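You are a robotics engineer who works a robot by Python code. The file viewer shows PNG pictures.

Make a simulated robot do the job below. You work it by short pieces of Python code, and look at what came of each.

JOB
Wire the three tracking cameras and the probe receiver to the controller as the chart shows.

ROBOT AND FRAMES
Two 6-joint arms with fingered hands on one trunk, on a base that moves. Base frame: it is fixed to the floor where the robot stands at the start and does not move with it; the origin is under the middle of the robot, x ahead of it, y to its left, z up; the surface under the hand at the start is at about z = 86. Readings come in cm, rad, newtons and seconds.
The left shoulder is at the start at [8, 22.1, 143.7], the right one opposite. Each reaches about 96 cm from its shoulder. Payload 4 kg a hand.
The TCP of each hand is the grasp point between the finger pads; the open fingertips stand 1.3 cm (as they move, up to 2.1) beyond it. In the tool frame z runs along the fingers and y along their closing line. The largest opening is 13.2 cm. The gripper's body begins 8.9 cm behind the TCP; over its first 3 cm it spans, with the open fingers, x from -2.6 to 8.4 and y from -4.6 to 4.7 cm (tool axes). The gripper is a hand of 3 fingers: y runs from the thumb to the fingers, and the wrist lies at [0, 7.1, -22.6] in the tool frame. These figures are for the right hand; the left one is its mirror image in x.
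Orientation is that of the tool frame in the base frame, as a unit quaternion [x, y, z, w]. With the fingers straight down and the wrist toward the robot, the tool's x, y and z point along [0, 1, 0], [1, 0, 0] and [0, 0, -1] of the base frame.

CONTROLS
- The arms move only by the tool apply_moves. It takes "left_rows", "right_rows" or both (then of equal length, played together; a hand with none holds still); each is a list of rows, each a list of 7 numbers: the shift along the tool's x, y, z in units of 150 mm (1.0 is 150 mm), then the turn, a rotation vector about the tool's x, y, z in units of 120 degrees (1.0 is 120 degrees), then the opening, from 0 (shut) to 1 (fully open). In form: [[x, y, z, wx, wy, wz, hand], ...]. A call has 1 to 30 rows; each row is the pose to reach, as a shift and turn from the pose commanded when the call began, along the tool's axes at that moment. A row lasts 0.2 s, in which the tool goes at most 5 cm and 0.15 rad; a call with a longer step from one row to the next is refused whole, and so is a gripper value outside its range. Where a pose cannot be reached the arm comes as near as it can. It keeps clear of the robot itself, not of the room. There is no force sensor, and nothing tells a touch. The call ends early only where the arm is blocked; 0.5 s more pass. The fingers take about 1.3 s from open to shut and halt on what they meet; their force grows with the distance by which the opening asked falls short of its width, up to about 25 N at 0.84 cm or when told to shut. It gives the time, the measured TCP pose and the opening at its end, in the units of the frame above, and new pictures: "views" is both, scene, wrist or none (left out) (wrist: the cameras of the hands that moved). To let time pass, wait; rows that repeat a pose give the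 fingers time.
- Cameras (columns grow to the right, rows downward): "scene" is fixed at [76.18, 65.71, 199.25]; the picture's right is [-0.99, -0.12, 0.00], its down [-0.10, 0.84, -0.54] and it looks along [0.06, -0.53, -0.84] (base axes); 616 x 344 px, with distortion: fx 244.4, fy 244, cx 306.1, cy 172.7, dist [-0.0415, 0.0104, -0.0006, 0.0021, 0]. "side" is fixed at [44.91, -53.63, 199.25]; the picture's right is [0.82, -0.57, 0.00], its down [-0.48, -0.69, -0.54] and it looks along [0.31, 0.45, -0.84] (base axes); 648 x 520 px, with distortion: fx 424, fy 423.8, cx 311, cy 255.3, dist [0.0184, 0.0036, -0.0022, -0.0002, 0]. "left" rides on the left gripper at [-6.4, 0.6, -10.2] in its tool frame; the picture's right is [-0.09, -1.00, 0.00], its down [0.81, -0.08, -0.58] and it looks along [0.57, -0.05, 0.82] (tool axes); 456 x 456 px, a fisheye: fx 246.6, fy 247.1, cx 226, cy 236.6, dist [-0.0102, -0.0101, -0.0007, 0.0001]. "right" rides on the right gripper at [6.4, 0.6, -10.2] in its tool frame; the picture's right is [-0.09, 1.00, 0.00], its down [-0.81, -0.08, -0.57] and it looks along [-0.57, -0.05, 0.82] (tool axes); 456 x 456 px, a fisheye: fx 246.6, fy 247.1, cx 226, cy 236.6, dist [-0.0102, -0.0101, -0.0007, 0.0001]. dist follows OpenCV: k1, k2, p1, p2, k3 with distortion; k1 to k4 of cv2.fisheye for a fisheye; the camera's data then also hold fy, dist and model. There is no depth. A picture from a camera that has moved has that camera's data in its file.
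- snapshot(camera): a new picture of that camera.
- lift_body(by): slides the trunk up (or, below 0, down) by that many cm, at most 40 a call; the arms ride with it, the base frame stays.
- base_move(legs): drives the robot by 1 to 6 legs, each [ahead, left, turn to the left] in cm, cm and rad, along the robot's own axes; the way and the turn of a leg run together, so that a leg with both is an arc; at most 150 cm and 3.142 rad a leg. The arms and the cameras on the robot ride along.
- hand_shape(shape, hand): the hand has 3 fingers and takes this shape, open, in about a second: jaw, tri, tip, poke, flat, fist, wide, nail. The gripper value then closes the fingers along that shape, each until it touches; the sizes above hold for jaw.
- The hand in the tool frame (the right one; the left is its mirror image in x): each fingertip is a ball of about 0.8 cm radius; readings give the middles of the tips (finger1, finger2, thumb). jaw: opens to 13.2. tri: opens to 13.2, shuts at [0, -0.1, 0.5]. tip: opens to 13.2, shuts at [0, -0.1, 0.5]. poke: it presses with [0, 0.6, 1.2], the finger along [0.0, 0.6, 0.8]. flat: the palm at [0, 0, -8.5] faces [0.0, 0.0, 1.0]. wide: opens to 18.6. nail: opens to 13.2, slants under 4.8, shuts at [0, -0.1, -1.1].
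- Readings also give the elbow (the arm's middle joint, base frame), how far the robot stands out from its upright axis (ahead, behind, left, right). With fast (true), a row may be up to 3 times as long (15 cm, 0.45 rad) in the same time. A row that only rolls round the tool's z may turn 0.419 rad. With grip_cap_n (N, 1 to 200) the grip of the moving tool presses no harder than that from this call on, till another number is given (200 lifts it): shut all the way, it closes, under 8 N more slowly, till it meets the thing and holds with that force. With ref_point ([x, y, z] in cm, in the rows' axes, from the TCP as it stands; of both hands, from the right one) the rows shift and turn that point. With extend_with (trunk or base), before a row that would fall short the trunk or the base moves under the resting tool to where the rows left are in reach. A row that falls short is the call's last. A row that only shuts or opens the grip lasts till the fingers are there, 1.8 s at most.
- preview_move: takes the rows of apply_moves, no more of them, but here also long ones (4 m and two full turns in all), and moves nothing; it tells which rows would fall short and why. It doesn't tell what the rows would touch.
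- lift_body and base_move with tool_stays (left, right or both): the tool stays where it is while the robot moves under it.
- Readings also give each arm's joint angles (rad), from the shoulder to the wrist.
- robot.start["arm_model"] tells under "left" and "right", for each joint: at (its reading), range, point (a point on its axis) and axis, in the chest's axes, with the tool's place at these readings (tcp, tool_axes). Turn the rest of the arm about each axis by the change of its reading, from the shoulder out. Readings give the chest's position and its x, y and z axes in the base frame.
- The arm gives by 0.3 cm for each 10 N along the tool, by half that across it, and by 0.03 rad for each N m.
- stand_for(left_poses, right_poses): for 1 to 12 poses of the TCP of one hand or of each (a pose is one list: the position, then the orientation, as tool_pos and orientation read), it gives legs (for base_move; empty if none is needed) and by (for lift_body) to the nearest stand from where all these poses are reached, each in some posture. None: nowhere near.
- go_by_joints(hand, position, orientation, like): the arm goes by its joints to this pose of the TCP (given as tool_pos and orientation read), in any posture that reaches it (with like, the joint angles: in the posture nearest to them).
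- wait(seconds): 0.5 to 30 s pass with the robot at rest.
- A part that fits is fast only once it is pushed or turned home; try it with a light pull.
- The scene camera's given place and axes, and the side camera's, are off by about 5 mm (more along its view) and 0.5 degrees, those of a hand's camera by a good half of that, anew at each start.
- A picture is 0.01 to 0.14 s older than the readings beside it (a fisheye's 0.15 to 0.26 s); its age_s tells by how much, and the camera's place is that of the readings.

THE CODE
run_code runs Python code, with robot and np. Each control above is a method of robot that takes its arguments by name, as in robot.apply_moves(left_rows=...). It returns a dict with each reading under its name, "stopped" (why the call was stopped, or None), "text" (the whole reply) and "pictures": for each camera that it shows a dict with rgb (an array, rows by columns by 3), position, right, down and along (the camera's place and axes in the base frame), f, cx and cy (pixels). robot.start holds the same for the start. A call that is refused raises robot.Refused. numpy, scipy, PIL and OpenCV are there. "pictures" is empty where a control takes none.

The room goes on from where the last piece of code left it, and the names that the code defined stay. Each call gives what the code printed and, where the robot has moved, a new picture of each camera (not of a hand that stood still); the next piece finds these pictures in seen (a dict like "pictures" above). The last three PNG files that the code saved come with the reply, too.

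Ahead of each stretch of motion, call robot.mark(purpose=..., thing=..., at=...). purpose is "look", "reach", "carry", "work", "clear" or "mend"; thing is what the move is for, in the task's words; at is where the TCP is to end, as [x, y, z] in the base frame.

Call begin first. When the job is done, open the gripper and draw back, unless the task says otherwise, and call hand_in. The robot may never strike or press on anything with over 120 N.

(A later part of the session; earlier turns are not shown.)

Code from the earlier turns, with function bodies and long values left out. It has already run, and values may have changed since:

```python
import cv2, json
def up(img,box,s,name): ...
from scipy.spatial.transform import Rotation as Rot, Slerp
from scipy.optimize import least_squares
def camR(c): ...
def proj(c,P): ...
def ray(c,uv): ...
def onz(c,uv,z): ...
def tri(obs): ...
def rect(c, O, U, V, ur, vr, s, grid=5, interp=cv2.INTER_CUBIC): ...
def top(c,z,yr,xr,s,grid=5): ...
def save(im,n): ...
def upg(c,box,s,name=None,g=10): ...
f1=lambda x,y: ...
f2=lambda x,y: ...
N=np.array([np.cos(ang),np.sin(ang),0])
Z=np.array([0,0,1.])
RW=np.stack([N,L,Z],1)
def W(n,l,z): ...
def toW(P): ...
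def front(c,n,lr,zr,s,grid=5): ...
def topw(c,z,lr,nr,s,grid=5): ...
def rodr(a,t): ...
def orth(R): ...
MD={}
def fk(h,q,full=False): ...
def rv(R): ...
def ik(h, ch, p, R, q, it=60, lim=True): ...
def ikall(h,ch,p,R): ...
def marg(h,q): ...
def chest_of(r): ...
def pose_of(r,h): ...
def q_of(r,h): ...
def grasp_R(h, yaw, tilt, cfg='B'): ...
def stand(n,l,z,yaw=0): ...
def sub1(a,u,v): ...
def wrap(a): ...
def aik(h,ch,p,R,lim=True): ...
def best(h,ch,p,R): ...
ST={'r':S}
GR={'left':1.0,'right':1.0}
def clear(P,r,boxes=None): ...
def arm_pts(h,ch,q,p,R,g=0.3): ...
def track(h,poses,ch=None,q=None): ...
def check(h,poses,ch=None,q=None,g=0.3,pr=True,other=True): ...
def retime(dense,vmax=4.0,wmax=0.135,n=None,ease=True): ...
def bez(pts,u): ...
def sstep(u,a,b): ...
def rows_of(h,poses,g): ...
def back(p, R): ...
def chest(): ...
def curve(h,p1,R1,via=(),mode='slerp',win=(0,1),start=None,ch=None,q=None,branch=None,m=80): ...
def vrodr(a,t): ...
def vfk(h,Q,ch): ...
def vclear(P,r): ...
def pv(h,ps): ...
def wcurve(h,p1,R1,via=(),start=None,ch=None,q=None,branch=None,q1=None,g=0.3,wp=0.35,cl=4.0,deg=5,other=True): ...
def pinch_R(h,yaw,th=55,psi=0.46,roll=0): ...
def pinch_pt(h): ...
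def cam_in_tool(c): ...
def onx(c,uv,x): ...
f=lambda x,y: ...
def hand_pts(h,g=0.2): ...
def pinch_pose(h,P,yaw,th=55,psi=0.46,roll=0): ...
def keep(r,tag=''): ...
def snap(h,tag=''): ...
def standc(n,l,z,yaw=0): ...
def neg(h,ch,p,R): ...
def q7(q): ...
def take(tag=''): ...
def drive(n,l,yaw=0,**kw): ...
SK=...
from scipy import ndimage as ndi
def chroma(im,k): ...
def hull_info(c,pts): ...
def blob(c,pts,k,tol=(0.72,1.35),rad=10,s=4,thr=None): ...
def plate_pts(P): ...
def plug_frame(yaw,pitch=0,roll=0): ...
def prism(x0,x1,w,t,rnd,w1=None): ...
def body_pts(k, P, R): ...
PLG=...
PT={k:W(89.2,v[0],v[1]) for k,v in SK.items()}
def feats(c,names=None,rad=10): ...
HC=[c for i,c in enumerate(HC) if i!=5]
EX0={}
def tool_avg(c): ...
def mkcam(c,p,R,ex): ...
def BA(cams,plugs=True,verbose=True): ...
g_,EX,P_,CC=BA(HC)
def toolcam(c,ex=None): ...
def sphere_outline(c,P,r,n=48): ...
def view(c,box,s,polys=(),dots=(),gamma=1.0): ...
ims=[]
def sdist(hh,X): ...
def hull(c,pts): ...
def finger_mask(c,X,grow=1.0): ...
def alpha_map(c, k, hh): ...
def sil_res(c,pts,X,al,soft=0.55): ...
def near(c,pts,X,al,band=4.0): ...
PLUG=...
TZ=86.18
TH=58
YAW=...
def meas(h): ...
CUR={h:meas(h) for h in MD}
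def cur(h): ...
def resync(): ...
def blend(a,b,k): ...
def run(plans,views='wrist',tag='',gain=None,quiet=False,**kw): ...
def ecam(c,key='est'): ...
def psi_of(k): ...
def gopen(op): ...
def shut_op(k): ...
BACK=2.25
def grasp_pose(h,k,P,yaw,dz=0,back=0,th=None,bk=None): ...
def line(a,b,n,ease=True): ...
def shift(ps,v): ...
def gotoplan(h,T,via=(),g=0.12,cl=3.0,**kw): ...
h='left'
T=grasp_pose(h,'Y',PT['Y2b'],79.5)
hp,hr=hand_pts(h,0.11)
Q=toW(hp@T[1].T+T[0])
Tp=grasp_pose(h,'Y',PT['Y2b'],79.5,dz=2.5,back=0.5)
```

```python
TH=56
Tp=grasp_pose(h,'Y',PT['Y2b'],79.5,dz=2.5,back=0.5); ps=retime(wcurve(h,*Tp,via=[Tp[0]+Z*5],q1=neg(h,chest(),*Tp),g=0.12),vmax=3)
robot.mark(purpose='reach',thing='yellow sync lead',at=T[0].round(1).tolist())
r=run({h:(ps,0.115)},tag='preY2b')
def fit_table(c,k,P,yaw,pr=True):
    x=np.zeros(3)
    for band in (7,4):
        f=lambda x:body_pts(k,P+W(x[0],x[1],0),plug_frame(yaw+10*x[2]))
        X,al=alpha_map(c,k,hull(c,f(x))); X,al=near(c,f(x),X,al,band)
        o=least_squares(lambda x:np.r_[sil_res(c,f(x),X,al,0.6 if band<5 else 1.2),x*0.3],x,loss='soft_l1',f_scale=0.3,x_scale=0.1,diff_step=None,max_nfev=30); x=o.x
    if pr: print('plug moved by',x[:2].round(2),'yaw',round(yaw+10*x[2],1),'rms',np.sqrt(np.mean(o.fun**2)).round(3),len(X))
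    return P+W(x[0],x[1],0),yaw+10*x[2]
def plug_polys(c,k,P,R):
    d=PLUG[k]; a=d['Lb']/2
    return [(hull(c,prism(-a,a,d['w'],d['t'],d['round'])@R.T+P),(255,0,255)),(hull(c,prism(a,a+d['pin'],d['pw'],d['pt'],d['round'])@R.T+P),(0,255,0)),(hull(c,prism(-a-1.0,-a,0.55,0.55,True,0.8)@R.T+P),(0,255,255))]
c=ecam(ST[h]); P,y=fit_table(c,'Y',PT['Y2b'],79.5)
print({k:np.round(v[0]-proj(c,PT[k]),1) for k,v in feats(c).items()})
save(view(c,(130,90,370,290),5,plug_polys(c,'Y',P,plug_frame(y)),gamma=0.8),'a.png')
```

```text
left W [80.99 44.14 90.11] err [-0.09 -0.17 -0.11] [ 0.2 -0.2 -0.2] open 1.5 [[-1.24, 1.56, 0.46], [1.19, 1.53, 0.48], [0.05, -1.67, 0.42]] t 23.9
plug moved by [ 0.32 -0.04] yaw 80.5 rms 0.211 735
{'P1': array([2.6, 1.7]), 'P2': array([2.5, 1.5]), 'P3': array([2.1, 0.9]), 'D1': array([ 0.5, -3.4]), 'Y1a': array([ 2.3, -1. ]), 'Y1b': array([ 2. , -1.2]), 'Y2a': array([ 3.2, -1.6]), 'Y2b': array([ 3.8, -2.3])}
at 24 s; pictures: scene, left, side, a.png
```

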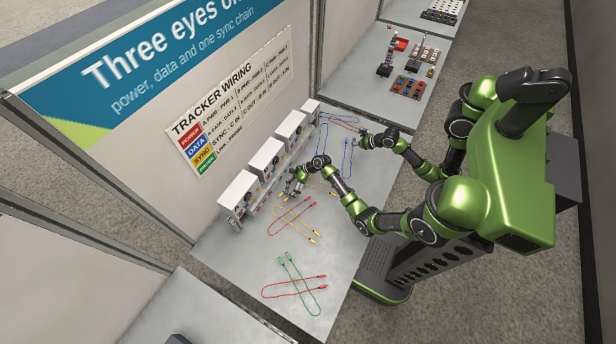

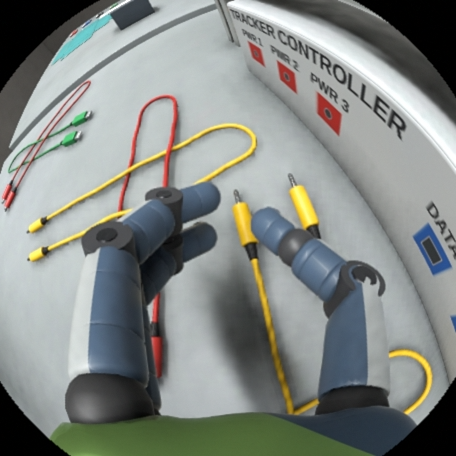

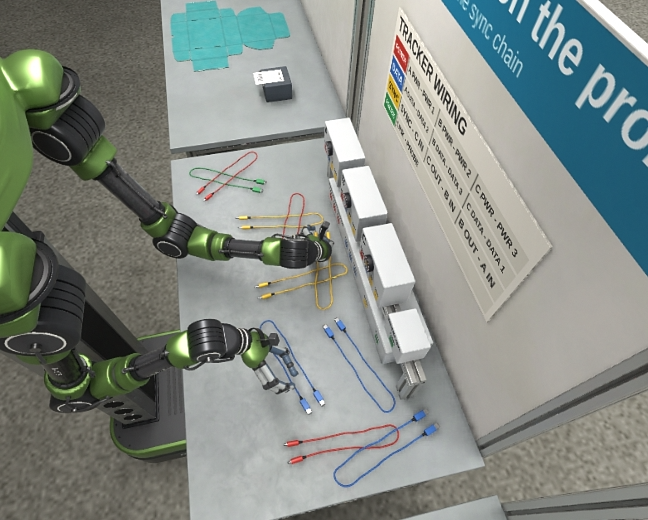

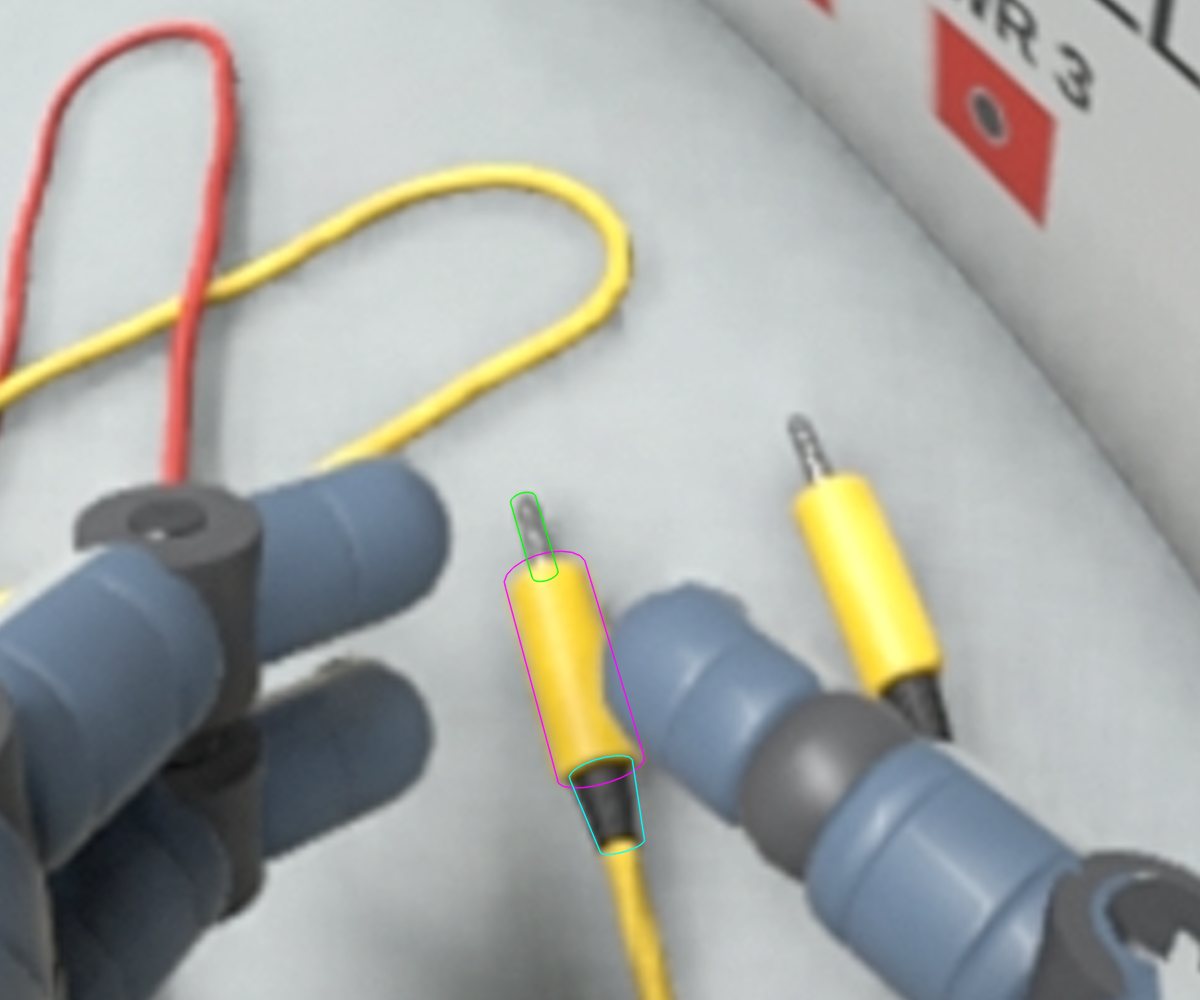

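```python
old=ST[h]; print(old['age_s'],old['position'],seen[h]['position'],seen[h]['age_s'])
def look(h,tag=''):
    c=snap(h,tag); c['est']=cur(h); return c
c1=look(h,'preY2b'); print(c1['position'],c1['age_s'])
c=ecam(c1); P,y=fit_table(c,'Y',PT['Y2b'],79.5)
print({k:np.round(v[0]-proj(c,PT[k]),1) for k,v in feats(c).items()})
print(toW(ecam(c1)['position']-c1['position']))
```

```text
0.166 [ 90.6    4.66 100.83] [ 90.6    4.66 100.83] 0.166
[ 90.6    4.66 100.83] 0.166
plug moved by [ 0.32 -0.04] yaw 80.5 rms 0.208 736
{'P1': array([2.7, 1.7]), 'P2': array([2.5, 1.5]), 'P3': array([2.1, 0.9]), 'D1': array([ 0.5, -3.4]), 'Y1a': array([ 2.3, -1. ]), 'Y1b': array([ 2. , -1.2]), 'Y2a': array([ 3.2, -1.6]), 'Y2b': array([ 3.8, -2.3])}
[-0.23402687  0.45486832 -0.009008  ]
at 24 s; pictures: none, as the robot has not moved
```

```python
for k in PLG: PLG[k]=(*toW(PT[k])[:2],YAW[k])
c1['stand']=1; c1['f_']=feats(ecam(c1)); c1['f_'].pop('Y2b'); HC[2]['f_'].pop('BIN',None)
HC.append(c1); g_,EXn,P_,CC=BA(HC)
print(toW(CC[-1]['position']-ecam(c1)['position']).round(2))
```

```text
g [8.92410e+01 1.00000e-03 8.98750e+01 1.02884e+02 5.84100e+01 5.00200e+00
 3.84020e+01 1.73000e+01 6.07200e+00 1.80000e-02 6.76690e+01 2.10000e+01
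 4.20400e+00 8.61250e+01] 
sd [1.18e-01 2.00e-03 1.12e-01 9.00e-02 1.39e-01 2.10e-02 1.06e-01 5.00e+00
 1.17e-01 1.27e-01 1.76e-01 8.20e-02 2.10e-02 1.02e-01] 
ex [[-0.022  0.391  0.132  0.004  0.    -0.003]
 [ 0.108  0.04  -0.292 -0.     0.006 -0.001]] [0.076 0.104 0.095 0.002 0.002 0.002 0.084 0.092 0.095 0.002 0.002 0.002] 
stand [[ 0.025 -0.003 -0.   ]
 [-0.025  0.003  0.   ]]
right start [-0.015  0.034 -0.007  0.     0.001  0.001] [0.1 0.3 0.1 0.1 0.4 0.4 0.4 1.2 1.5]
left start [ 0.026  0.015  0.008  0.    -0.     0.   ] [0.2 0.2 0.2 0.1]
right ready [ 0.021 -0.025  0.019 -0.     0.    -0.   ] [0.1 0.2 0.1 0.1 0.1 0.5 0.3 0.1 0.1]
left ready [-0.012  0.005 -0.026 -0.     0.     0.   ] [0.4 0.5]
right park [-0.012  0.007  0.001  0.    -0.     0.   ] [0.2 0.1 0.2 0.5 0.3 0.3 0.2]
left pre [ 0.009 -0.043  0.005 -0.    -0.    -0.001] [0.3 0.1 0.1 2.1 0.3 0.1 0.2]
right drove [ 0.048 -0.015  0.012 -0.    -0.001 -0.   ] [0.  0.  0.2 0.3 0.3 0.  0.1]
left drove [ 0.098  0.013 -0.055 -0.     0.     0.001] [0.1 0.2 0.1 0.1 0.3 0.1 0.  0.  0.1 0.1 0.2 0.3 0.4 0.6 0.1 0.2 0.1 0.7]
left low [-0.015 -0.015 -0.013  0.     0.001 -0.   ] [0.  0.1 0.1 0.1 0.3 0.3 0.1 0.4 0.1 0.5 0.1]
right low [-0.049 -0.011 -0.019  0.     0.    -0.001] [0.1 0.2 0.2 0.1 0.1]
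left preY2b [-0.088  0.035  0.241  0.001 -0.     0.   ] [0.2 0.1 0.1 0.1 0.3 0.2 0.3]
[-0.2  -0.08  0.16]
at 24 s; pictures: none, as the robot has not moved
```

```python
def BA(cams,verbose=True,sp=0.1):
    pn=[k for k in PLG if any(k in c['f_'] for c in cams)]; nc=len(cams)
    g0=np.array([89.2,0,89.7,102.75,58.5,5.0,38.6,17.3,6.2,0.2,67.9,21.0,4.2,86.0])
    def sk(g):
        ls={'P1':g[4],'P2':g[4]-g[5],'P3':g[4]-2*g[5],'D1':g[6],'D2':g[6]-g[5],'D3':g[6]-2*g[5],'SYNC':g[7],'PROBE':g[8]}
        o={k:W(g[0]+g[1]*(l-33),l,g[2]) for k,l in ls.items()}; ls={'LINK':g[9]}
        for j,nm in enumerate('ABC'):
            for i,s in enumerate(('PWR','DATA','IN','OUT')): ls[nm+s]=g[10]-j*g[11]-i*g[12]
        o.update({k:W(g[0]+g[1]*(l-33),l,g[3]) for k,l in ls.items()}); return o
    TA=[tool_avg(c) for c in cams]
    def un(x):
        g=g0+x[:14]; e=x[14:26].reshape(2,6); d=x[26:26+6*nc].reshape(nc,6); pl=x[26+6*nc:].reshape(-1,2)
        ex={h:(EX0[h][0]+e[i,:3],Rot.from_rotvec(e[i,3:]).as_matrix()@EX0[h][1]) for i,h in enumerate(('left','right'))}
        P=sk(g); P.update({k:W(PLG[k][0]+pl[i,0],PLG[k][1]+pl[i,1],g[13]+PLUG[k[0]]['t']/2) for i,k in enumerate(pn)})
        return g,e,d,ex,P
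    def tp(i,d): return TA[i][0]+d[i,:3],Rot.from_rotvec(d[i,3:]).as_matrix()@TA[i][1]
    def res(x):
        g,e,d,ex,P=un(x); r=[x[:14]*np.r_[.1,10,np.ones(12)*.2],(e/[.25,.25,.25,.005,.005,.005]).ravel(),(d/[sp,sp,sp,.0015,.0015,.0015]).ravel(),x[26+6*nc:]*0.01]
        for h,(tips,uv) in TIPOBS.items(): r.append(((proj(toolcam(ST[h],ex),tips)-uv)/0.9).ravel())
        for i,c in enumerate(cams):
            ks=[k for k in c['f_'] if k in P]
            if ks:
                sg=np.array([0.25 if k in SK else 0.5 for k in ks])[:,None]
                e_=((proj(mkcam(c,*tp(i,d),ex[c['name']]),np.array([P[k] for k in ks]))-np.array([c['f_'][k][0] for k in ks]))/sg).ravel()
                r.append(e_/(1+(e_/2)**2)**0.25)
        return np.concatenate(r)
    o=least_squares(res,np.zeros(26+6*nc+2*len(pn)),x_scale='jac',max_nfev=20)
    g,e,d,ex,P=un(o.x); cov=np.sqrt(np.diag(np.linalg.inv(o.jac.T@o.jac)))
    if verbose:
        np.set_printoptions(suppress=True); print('g',g.round(3),'\nsd',cov[:14].round(2),'\nex',e.round(3),cov[14:26].round(3)); print('pose rms',d.std(0).round(4))
    return g,ex,P,[tp(i,d) for i in range(nc)]
TIPOBS={'right':(HC[4]['tips'],np.array([[552,149],[553,346],[134,284]])/5+[160,165]),'left':(HC[5]['tips'],np.array([[218,662],[207,863],[538,797]])/5-[0,100]+[160,165])}
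g_,EX,P_,TP=BA(HC); PT.update(P_); TZ=g_[13]
def locate(c,names=None,prior=None,sp=0.2,sr=0.003,pr=True,extra=None):
    p0,R0=prior or c['est']; R0=blend((p0,R0),tool_avg(c),0.5)[1]; h=c['name']; x=np.zeros(6)
    f=lambda x:(p0+x[:3],Rot.from_rotvec(x[3:]).as_matrix()@R0)
    for it in range(2):
        F={k:v[0] for k,v in feats(mkcam(c,*f(x),EX[h]),names,rad=10 if it==0 else 6).items()}; F.update(extra or {})
        if not F: print('no landmarks'); return p0,R0
        P=np.array([PT[k] for k in F]); U=np.array(list(F.values())); sg=np.array([0.3 if k in SK else 0.6 for k in F])[:,None]
        def res(x):
            e=((proj(mkcam(c,*f(x),EX[h]),P)-U)/sg).ravel(); return np.r_[e/(1+(e/2)**2)**0.3,x[:3]/sp,x[3:]/sr]
        o=least_squares(res,x,x_scale=[.1,.1,.1,.003,.003,.003]); x=o.x
    er=np.linalg.norm(proj(mkcam(c,*f(x),EX[h]),P)-U,axis=1); C=np.linalg.inv(o.jac.T@o.jac)[:3,:3]
    if pr: print('locate: shift',toW(x[:3]).round(2),'sd',np.sqrt(np.diag(RW.T@C@RW)).round(2),'rot',np.degrees(toW(rv(f(x)[1]@(prior or c['est'])[1].T))).round(2),dict(zip(F,er.round(1).tolist())))
    c['loc']=f(x); c['f_']={k:(v,1) for k,v in F.items()}
    return f(x)
LM=[k for k in PT if k!='Y2b']
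CUR[h]=locate(c1,LM); c=ecam(c1,'loc'); P,y=fit_table(c,'Y',PT['Y2b'],79.5); print(toW(P),TZ)
T=grasp_pose(h,'Y',P,y,dz=0.0)
r=run({h:(line(cur(h),T,4),None)},tag='atY2b'); c1=ST[h]; locate(c1,LM)
c=ecam(c1,'loc'); fit_table(c,'Y',P,y)
save(view(c,(150,130,330,280),6,plug_polys(c,'Y',P,plug_frame(y)),gamma=0.8),'a.png')
```

```text
g [ 89.209   0.001  89.853 102.86   58.366   4.999  38.371  17.3     6.084
   0.069  67.59   20.968   4.197  86.109] 
sd [0.08 0.   0.09 0.07 0.1  0.02 0.06 5.   0.08 0.09 0.13 0.07 0.02 0.09] 
ex [[-0.03   0.382  0.096  0.004  0.001 -0.004]
 [ 0.089 -0.061 -0.275 -0.001  0.004 -0.001]] [0.052 0.034 0.072 0.002 0.002 0.002 0.05  0.037 0.068 0.002 0.002 0.002]
pose rms [0.0658 0.0318 0.0741 0.0003 0.0005 0.0004]
locate: shift [-0.18 -0.09  0.14] sd [0.02 0.02 0.03] rot [ 0.16 -0.09 -0.12] {'P1': 0.1, 'P2': 0.1, 'P3': 0.1, 'D1': 0.1, 'Y1a': 0.2, 'Y1b': 0.2, 'Y2a': 0.3}
plug moved by [ 0.09 -0.02] yaw 80.1 rms 0.182 735
[81.25999743 45.69978265 86.65880623] 86.1088062332836
left W [81.61 44.6  87.83] err [ 0.3  -0.18  0.19] [-0.3  0.1  0. ] open 1.49 [[-1.24, 1.56, 0.46], [1.19, 1.53, 0.48], [0.01, -1.53, 0.35]] t 25.3
locate: shift [ 0.18 -0.02  0.03] sd [0.03 0.03 0.04] rot [-0.23 -0.07  0.04] {'P1': 0.1, 'P2': 0.1, 'P3': 0.2, 'Y1a': 0.2, 'Y1b': 0.2, 'Y2a': 0.3}
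plug moved by [0.01 0.09] yaw 80.4 rms 0.187 942
at 25 s; pictures: scene, left, side, a.png
```

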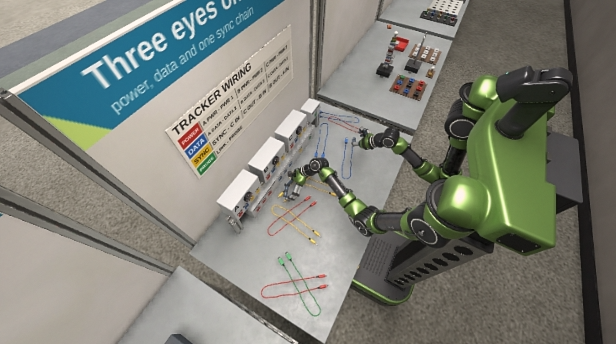

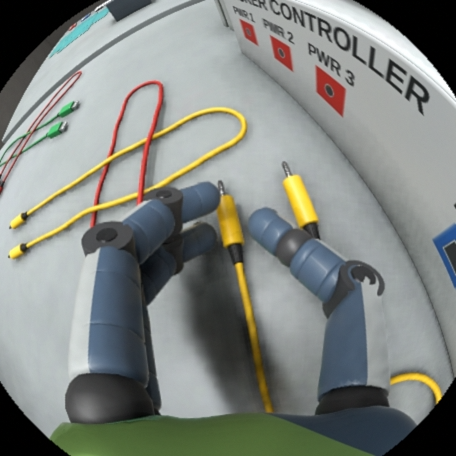

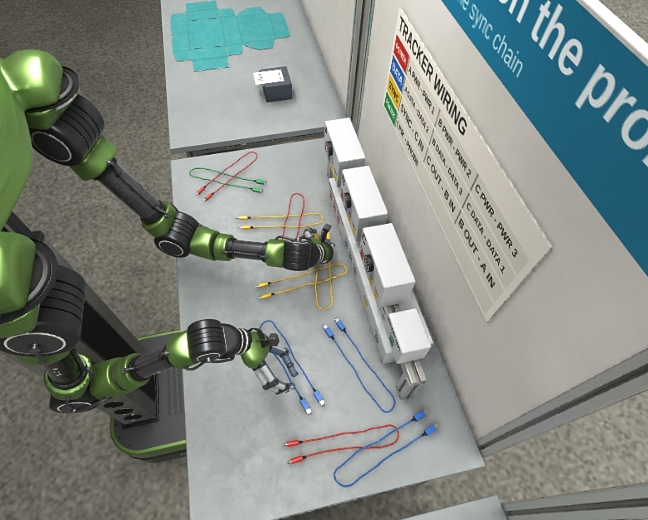

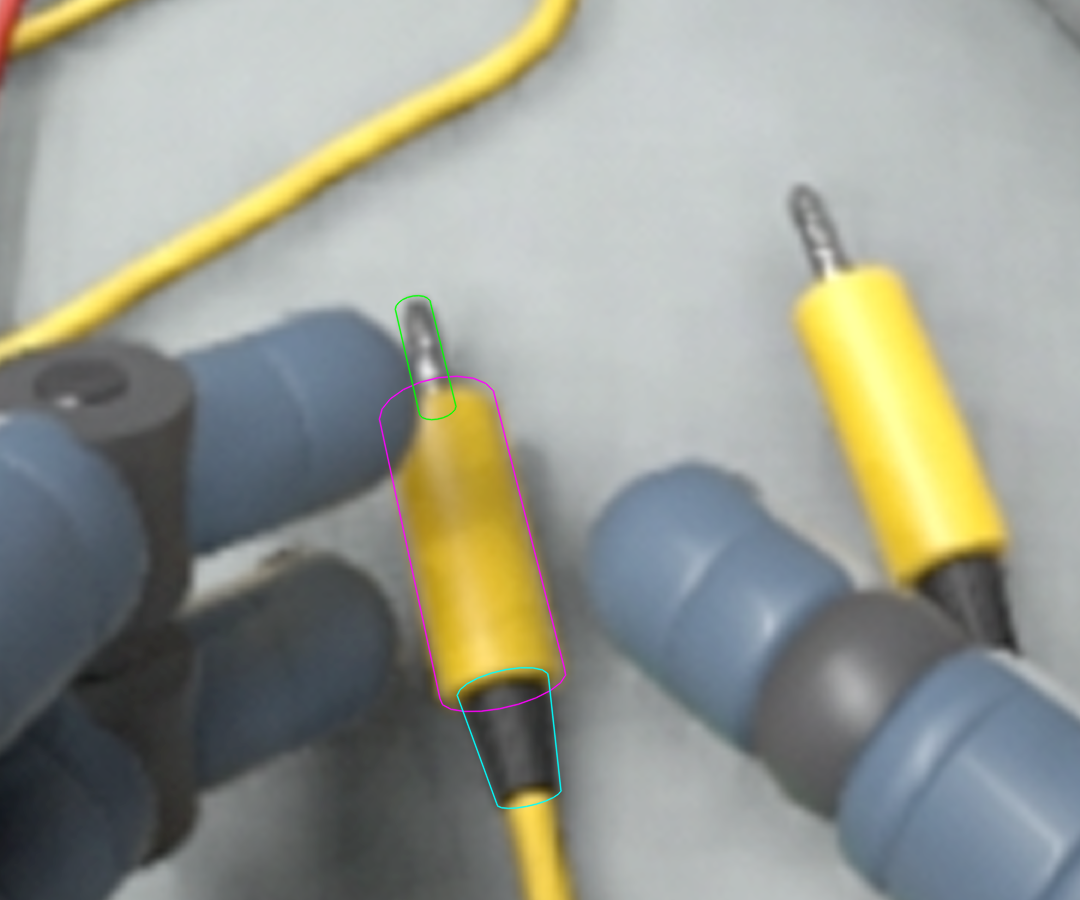

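```python
def tips_in_plug(c,P,R,key='loc'):
    p,Rt=c[key]; return ((c['tips']@Rt.T+p)-P)@R
P,y=fit_table(c,'Y',P,y); print(tips_in_plug(c1,P,plug_frame(y)).round(2))
robot.mark(purpose='reach',thing='yellow sync lead',at=T[0].round(1).tolist())
T2=shift(cur(h),-Z*0.05-N*0.08)
r=run({h:([T2,T2,T2],0)},tag='closed',grip_cap_n=12); c2=ST[h]; locate(c2,LM)
robot.mark(purpose='carry',thing='yellow sync lead',at=(T2[0]+Z*3).round(1).tolist())
r=run({h:(line(T2,shift(T2,Z*3-N*1.0),4),0)},tag='lifted'); c3=ST[h]; locate(c3,LM)
save(np.hstack([view(x,(160,150,310,280),5,gamma=0.8) for x in (c2,c3)]),'a.png')
```

```text
plug moved by [0.01 0.09] yaw 80.4 rms 0.187 942
[[ 0.42  0.48  2.22]
 [-0.79  1.49  0.37]
 [-1.08 -1.78  0.28]]
left W [81.39 44.78 87.7 ] err [ 0.15 -0.    0.11] [-0.2  0.2  0.1] open 0.03 [[-1.2, 0.3, 0.25], [1.14, 1.0, 0.62], [0.0, -0.63, 0.29]] t 26.9
locate: shift [0.18 0.05 0.04] sd [0.03 0.03 0.04] rot [-0.16  0.09  0.08] {'P1': 0.0, 'P2': 0.1, 'P3': 0.2, 'Y1a': 0.1, 'Y1b': 0.1, 'Y2a': 0.2}
left W [80.44 44.75 90.45] err [ 0.21 -0.03 -0.14] [-0.4  0.2  0.1] open 0.0 [[-1.24, 0.4, 0.36], [1.32, 0.91, 0.6], [-0.09, -0.86, 0.43]] t 28.1
locate: shift [ 0.25 -0.01 -0.37] sd [0.03 0.03 0.04] rot [-0.32  0.04  0.09] {'P1': 0.1, 'P2': 0.1, 'P3': 0.2, 'Y1a': 0.2, 'Y1b': 0.2, 'Y2a': 0.2}
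at 28 s; pictures: scene, left, side, a.png
```

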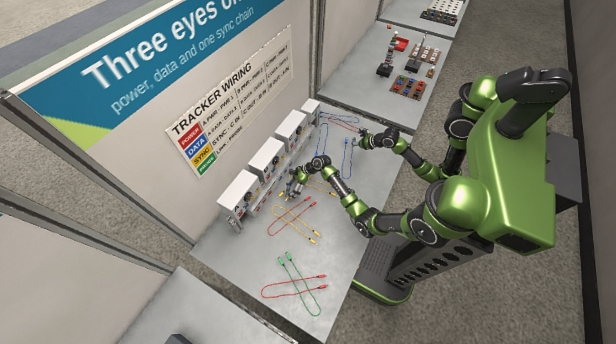

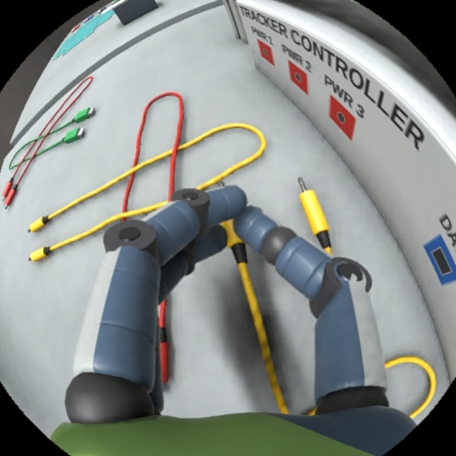

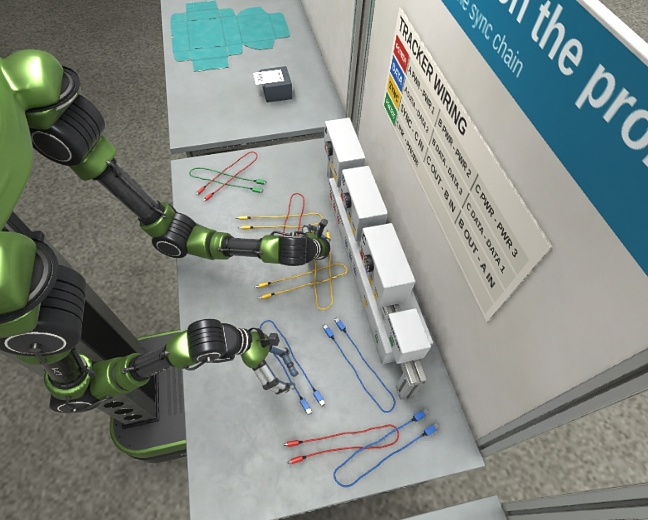

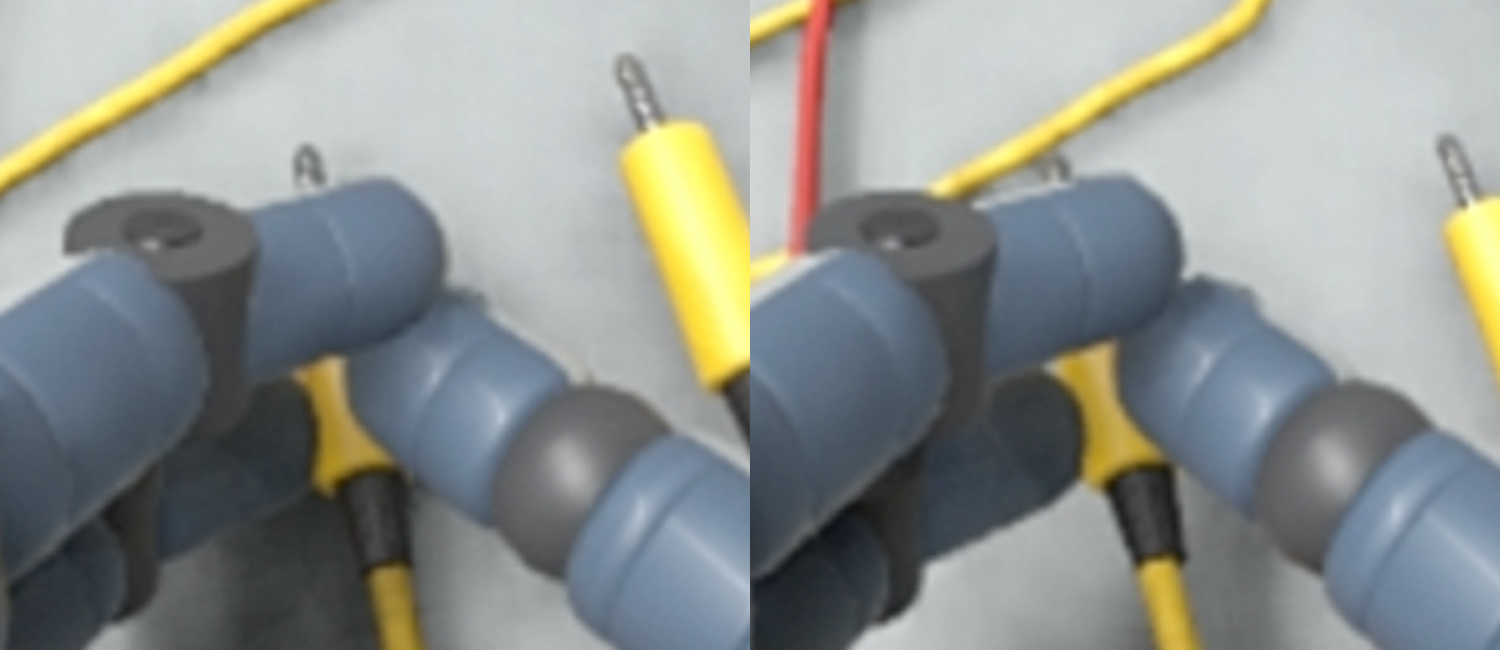

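```python
c3=look(h,'lifted'); CUR[h]=locate(c3,LM)
# plug in the tool frame, as it lay when gripped
p,Rt=c2['loc']; INH={h:('Y',Rt.T@(P-p),Rt.T@plug_frame(y))}
def hand_for(h,tip,yaw=0,pitch=0,roll=0):
    k,Pt,Rp=INH[h]; d=PLUG[k]; Rw=plug_frame(yaw,pitch,roll); R=Rw@Rp.T
    return tip-Rw[:,0]*(d['Lb']/2+d['pin'])-R@Pt,R
Tpre=hand_for(h,PT['SYNC']-N*2.0+Z*0.3)
dL=wcurve(h,*Tpre,via=[cur(h)[0]+W(-6,-3,7),Tpre[0]+W(-9,2,5)],q1=neg(h,chest(),*Tpre),g=0.05,cl=3); psL=retime(dL); check(h,psL,g=0.05)
def obs_pose(o,target,az,el,D,off=22,roll=0):
    # camera of hand o looks at target from azimuth az (deg), elevation el, distance D; target sits off deg above the picture's middle
    v=plug_frame(az,-el)[:,0]; Fm=plug_frame(az,-el-off,roll); al=Fm[:,0]; rt=-Fm[:,1]; dn=-Fm[:,2]
    R=np.array([rt,dn,al]).T@EX[o][1]; return target-v*D-R@EX[o][0],R
for az,el,D in [(50,25,22),(60,25,22),(60,30,20),(45,20,24)]:
    To=obs_pose('right',PT['SYNC']-N*2,az,el,D); q=neg('right',chest(),*To)
    if q is None: print(az,el,D,'no'); continue
    Pa,ra=arm_pts('right',chest(),q,*To,0.2); Pb,rb=arm_pts(h,chest(),neg(h,chest(),*Tpre),*Tpre,0.05)
    print(az,el,D,toW(To[0]).round(1),q.round(2),round(marg('right',q),2),clear(Pa,ra),(np.linalg.norm(Pa[:,None]-Pb,axis=2)-ra[:,None]-rb).min().round(1))
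t=toolcam(c3); save(view(c3,(170,160,290,275),7,plug_polys(t,'Y',*INH[h][1:]),gamma=0.8),'a.png')
```

```text
locate: shift [ 0.25 -0.01 -0.37] sd [0.03 0.03 0.04] rot [-0.32  0.05  0.09] {'P1': 0.1, 'P2': 0.1, 'P3': 0.2, 'Y1a': 0.1, 'Y1b': 0.2, 'Y2a': 0.2}
left {'n': 13, 'marg': np.float64(0.38), 'at': 0, 'jstep': np.float64(0.17), 'clear': (3.3, 8, 0), 'cat': 0, 'other': np.float64(8.2), 'qend': [-0.58, 0.29, 1.54, 0.29, -1.02, 1.33]}
50 25 22 [80.1  8.6 90.8] [ 0.39  0.31  1.22  1.31 -1.96 -0.08] 0.05 (2.9, 8, 6) 0.8
60 25 22 [81.7  7.5 90.8] [ 0.39  0.51  0.91  1.22 -2.09 -0.25] -0.09 (2.9, 8, 6) 2.0
60 30 20 [82.6  9.1 90.7] [ 0.35  0.51  0.97  1.18 -2.07 -0.15] -0.06 (2.9, 8, 6) 1.0
45 20 24 [78.   7.9 90.5] [ 0.43  0.2   1.3   1.38 -1.9  -0.12] 0.1 (1.9, 8, 24) 2.2
at 28 s; pictures: a.png
```

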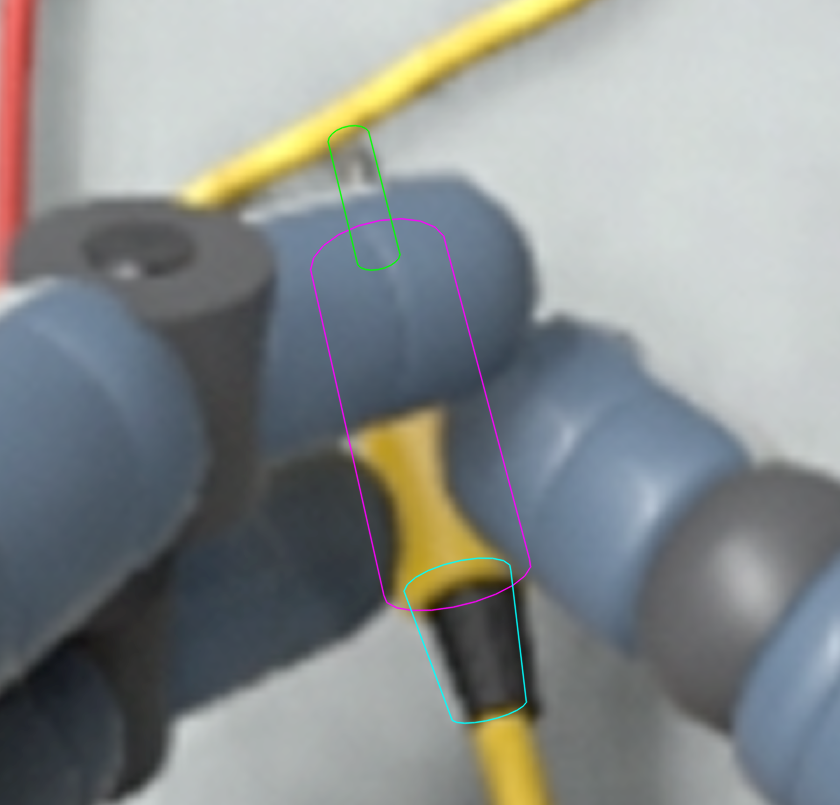

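```python
def seg_clear(A,B,P,r):
    d=B-A; t=np.clip((P-A)@d/(d@d),0,1); return (np.linalg.norm(A+t[:,None]*d-P,axis=1)-r).min()
def find_obs(o,h,Th,targets,n=2500,seed=0,lr=None,wmove=0.012,ch=None):
    rng=np.random.default_rng(seed); ch=ch or chest(); Pb,rb=arm_pts(h,ch,neg(h,ch,*Th),*Th,0.05); best=[]; sg=1 if o=='right' else -1
    t0=targets[0]; ray1=t0-(Th[0]+Th[1]@EX[h][0]); ray1/=np.linalg.norm(ray1); tc=toolcam(ST[o]); hp,hr=hand_pts(o,GR[o])
    for i in range(n):
        az=sg*rng.uniform(30,85); el=rng.uniform(8,42); D=rng.uniform(18,34); cp=t0-plug_frame(az,-el)[:,0]*D
        R=pinch_R(o,rng.uniform(-25,50)*sg,rng.uniform(50,85),rng.uniform(-0.1,0.6)); p=cp-R@EX[o][0]; ok=True
        for t in targets:
            tt=R.T@(t-p); uv=proj(tc,tt)
            if not(25<uv[0]<430 and 20<uv[1]<370 and np.hypot(uv[0]-226,uv[1]-236)<250) or seg_clear(tc['position'],tt,hp[:18],hr[:18])<0.8: ok=False
        if not ok or seg_clear(cp,t0,Pb,rb)<0.5: continue
        q=neg(o,ch,p,R)
        if q is None or marg(o,q)<0.25: continue
        Pa,ra=arm_pts(o,ch,q,p,R,GR[o])
        if clear(Pa,ra)[0]<3.5 or (np.linalg.norm(Pa[:,None]-Pb,axis=2)-ra[:,None]-rb).min()<4: continue
        v=(t0-cp)/D; qual=246/D*np.sqrt(1-(v@ray1)**2); mv=np.linalg.norm(p-cur(o)[0])+12*np.linalg.norm(rv(R@cur(o)[1].T))
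        best.append((np.log(qual)-wmove*mv,qual,az,el,D,p,R,q))
    best.sort(key=lambda b:-b[0])
    for b in best[:3]: print('obs q %.1f az %.0f el %.0f D %.0f'%b[1:5],toW(b[5]).round(1),b[7].round(2),proj(tc,b[6].T@(t0-b[5])).round(0))
    return best[0][5:7] if best else None
To=find_obs('right',h,hand_for(h,PT['SYNC']),[PT['SYNC']],n=5000)
```

```text
obs q 6.4 az 54 el 21 D 27 [83.3 -3.2 91.5] [ 0.48  0.08  1.56  1.22 -1.38  0.06] [ 32. 147.]
obs q 6.1 az 50 el 28 D 24 [84.2  0.4 92.8] [ 0.3  -0.02  1.71  1.18 -1.02  0.34] [ 30. 211.]
obs q 6.2 az 63 el 28 D 28 [83.  -4.3 91.9] [ 0.47  0.26  1.6   0.98 -1.76  0.47] [42. 99.]
at 28 s; pictures: none, as the robot has not moved
```

```python
dR=wcurve('right',*To,via=[To[0]+W(-4,-2,5)],q1=neg('right',chest(),*To),g=0.2,cl=4); n=max(len(retime(dR)),len(retime(dL,vmax=3.2)))
psR=retime(dR,n=n); psL=retime(dL,n=n); check('right',psR,g=0.2)
def both_clear(a,b):
    Qa=track('left',a);Qb=track('right',b); m=99
    for qa,qb,pa,pb in zip(Qa,Qb,a,b):
        A,ra=arm_pts('left',chest(),qa,*pa,GR['left']);B,rb=arm_pts('right',chest(),qb,*pb,GR['right']); m=min(m,(np.linalg.norm(A[:,None]-B,axis=2)-ra[:,None]-rb).min())
    return round(m,1)
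bc=both_clear(psL,psR); print(bc); assert bc>2.5
robot.mark(purpose='carry',thing='yellow sync lead to SYNC',at=Tpre[0].round(1).tolist())
r=run({'left':(psL,None),'right':(psR,None)},tag='preSYNC')
cl1=look('left'); cr1=look('right')
save(np.hstack([view(cl1,(130,90,330,290),4,gamma=0.8),view(cr1,(0,80,134,214),6,gamma=0.8)[:800]]),'a.png')
```

```text
right {'n': 13, 'marg': np.float64(0.14), 'at': 0, 'jstep': np.float64(0.28), 'clear': (3.7, 8, 15), 'cat': 12, 'other': np.float64(17.2), 'qend': [0.48, 0.08, 1.56, 1.22, -1.38, 0.06]}
9.4
left W [83.66 17.11 91.29] err [-0.    0.11  0.17] [-0.  -0.2  0.3] open 0.0 [[-1.26, 0.35, 0.28], [1.24, 0.33, 0.47], [-0.06, -0.43, 0.17]] t 32.1
right W [83.27 -3.29 91.35] err [-0.07 -0.05 -0.13] [ 0.1  0.  -0.2] open 2.57 [[1.21, 2.14, 0.41], [-1.2, 2.1, 0.44], [-0.05, -2.2, 0.41]] t 32.1
at 32 s; pictures: scene, right, left, side, a.png
```

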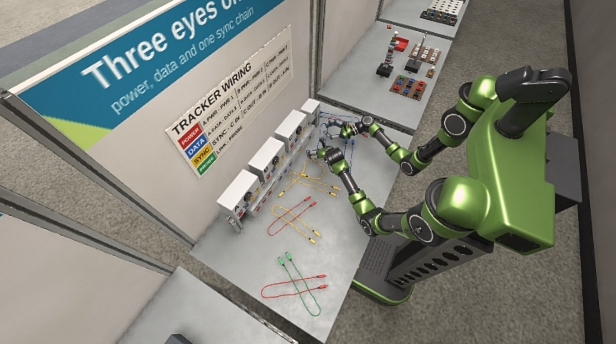

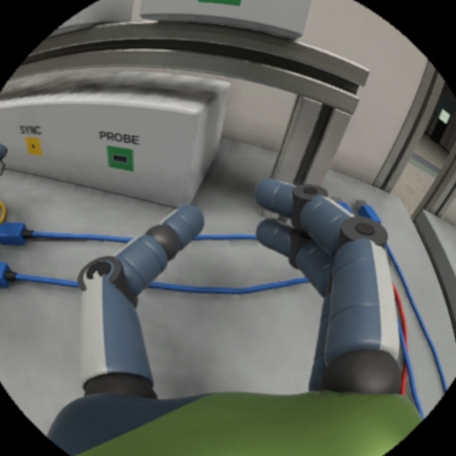

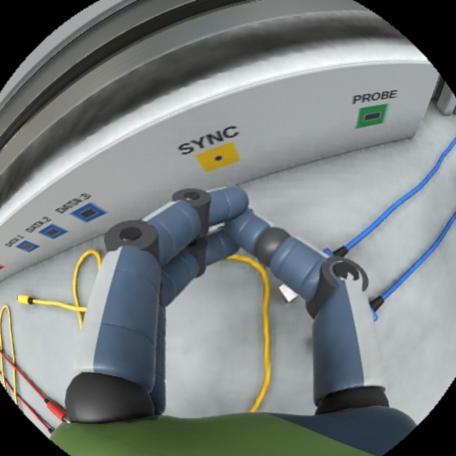

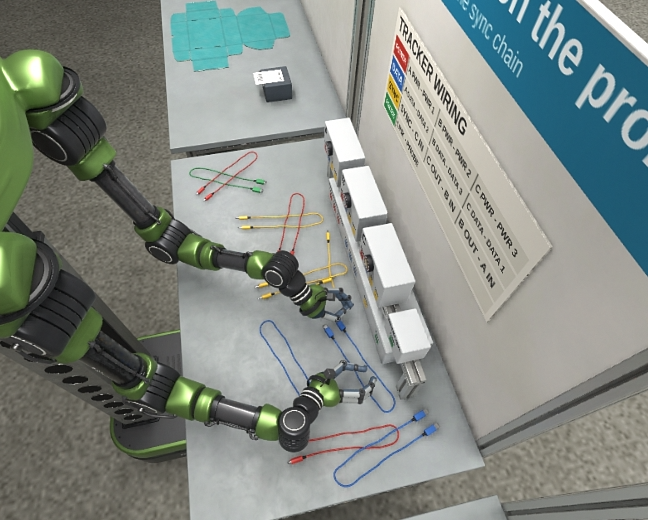

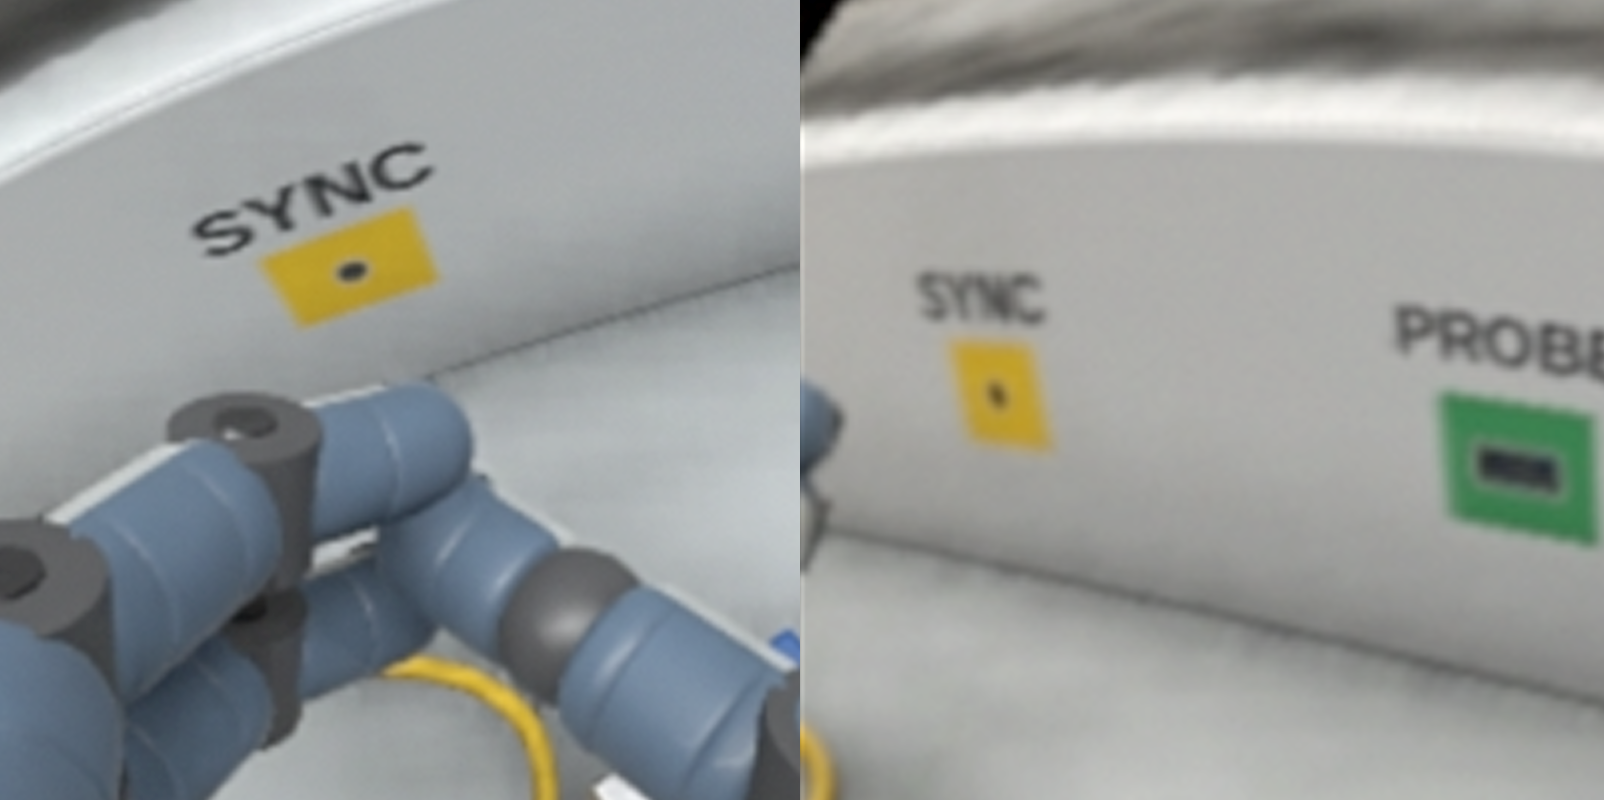

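```python
take('after_slip')
cn=[c for c in HC if c['name']=='left' and c['tag']=='ready'][0]
a=view(cn,(140,185,320,295),8,gamma=0.6); b=view(HC[4],(150,170,330,280),8,gamma=0.6)
save(np.vstack([a,b]),'a.png')
a=topw(ST['side'],86.6,(62,2),(90,56),20); b=topw(ST['scene'],86.6,(62,2),(90,56),20)
save(np.vstack([a,b]),'b.png')
```

```text
at 32 s; pictures: a.png, b.png
```

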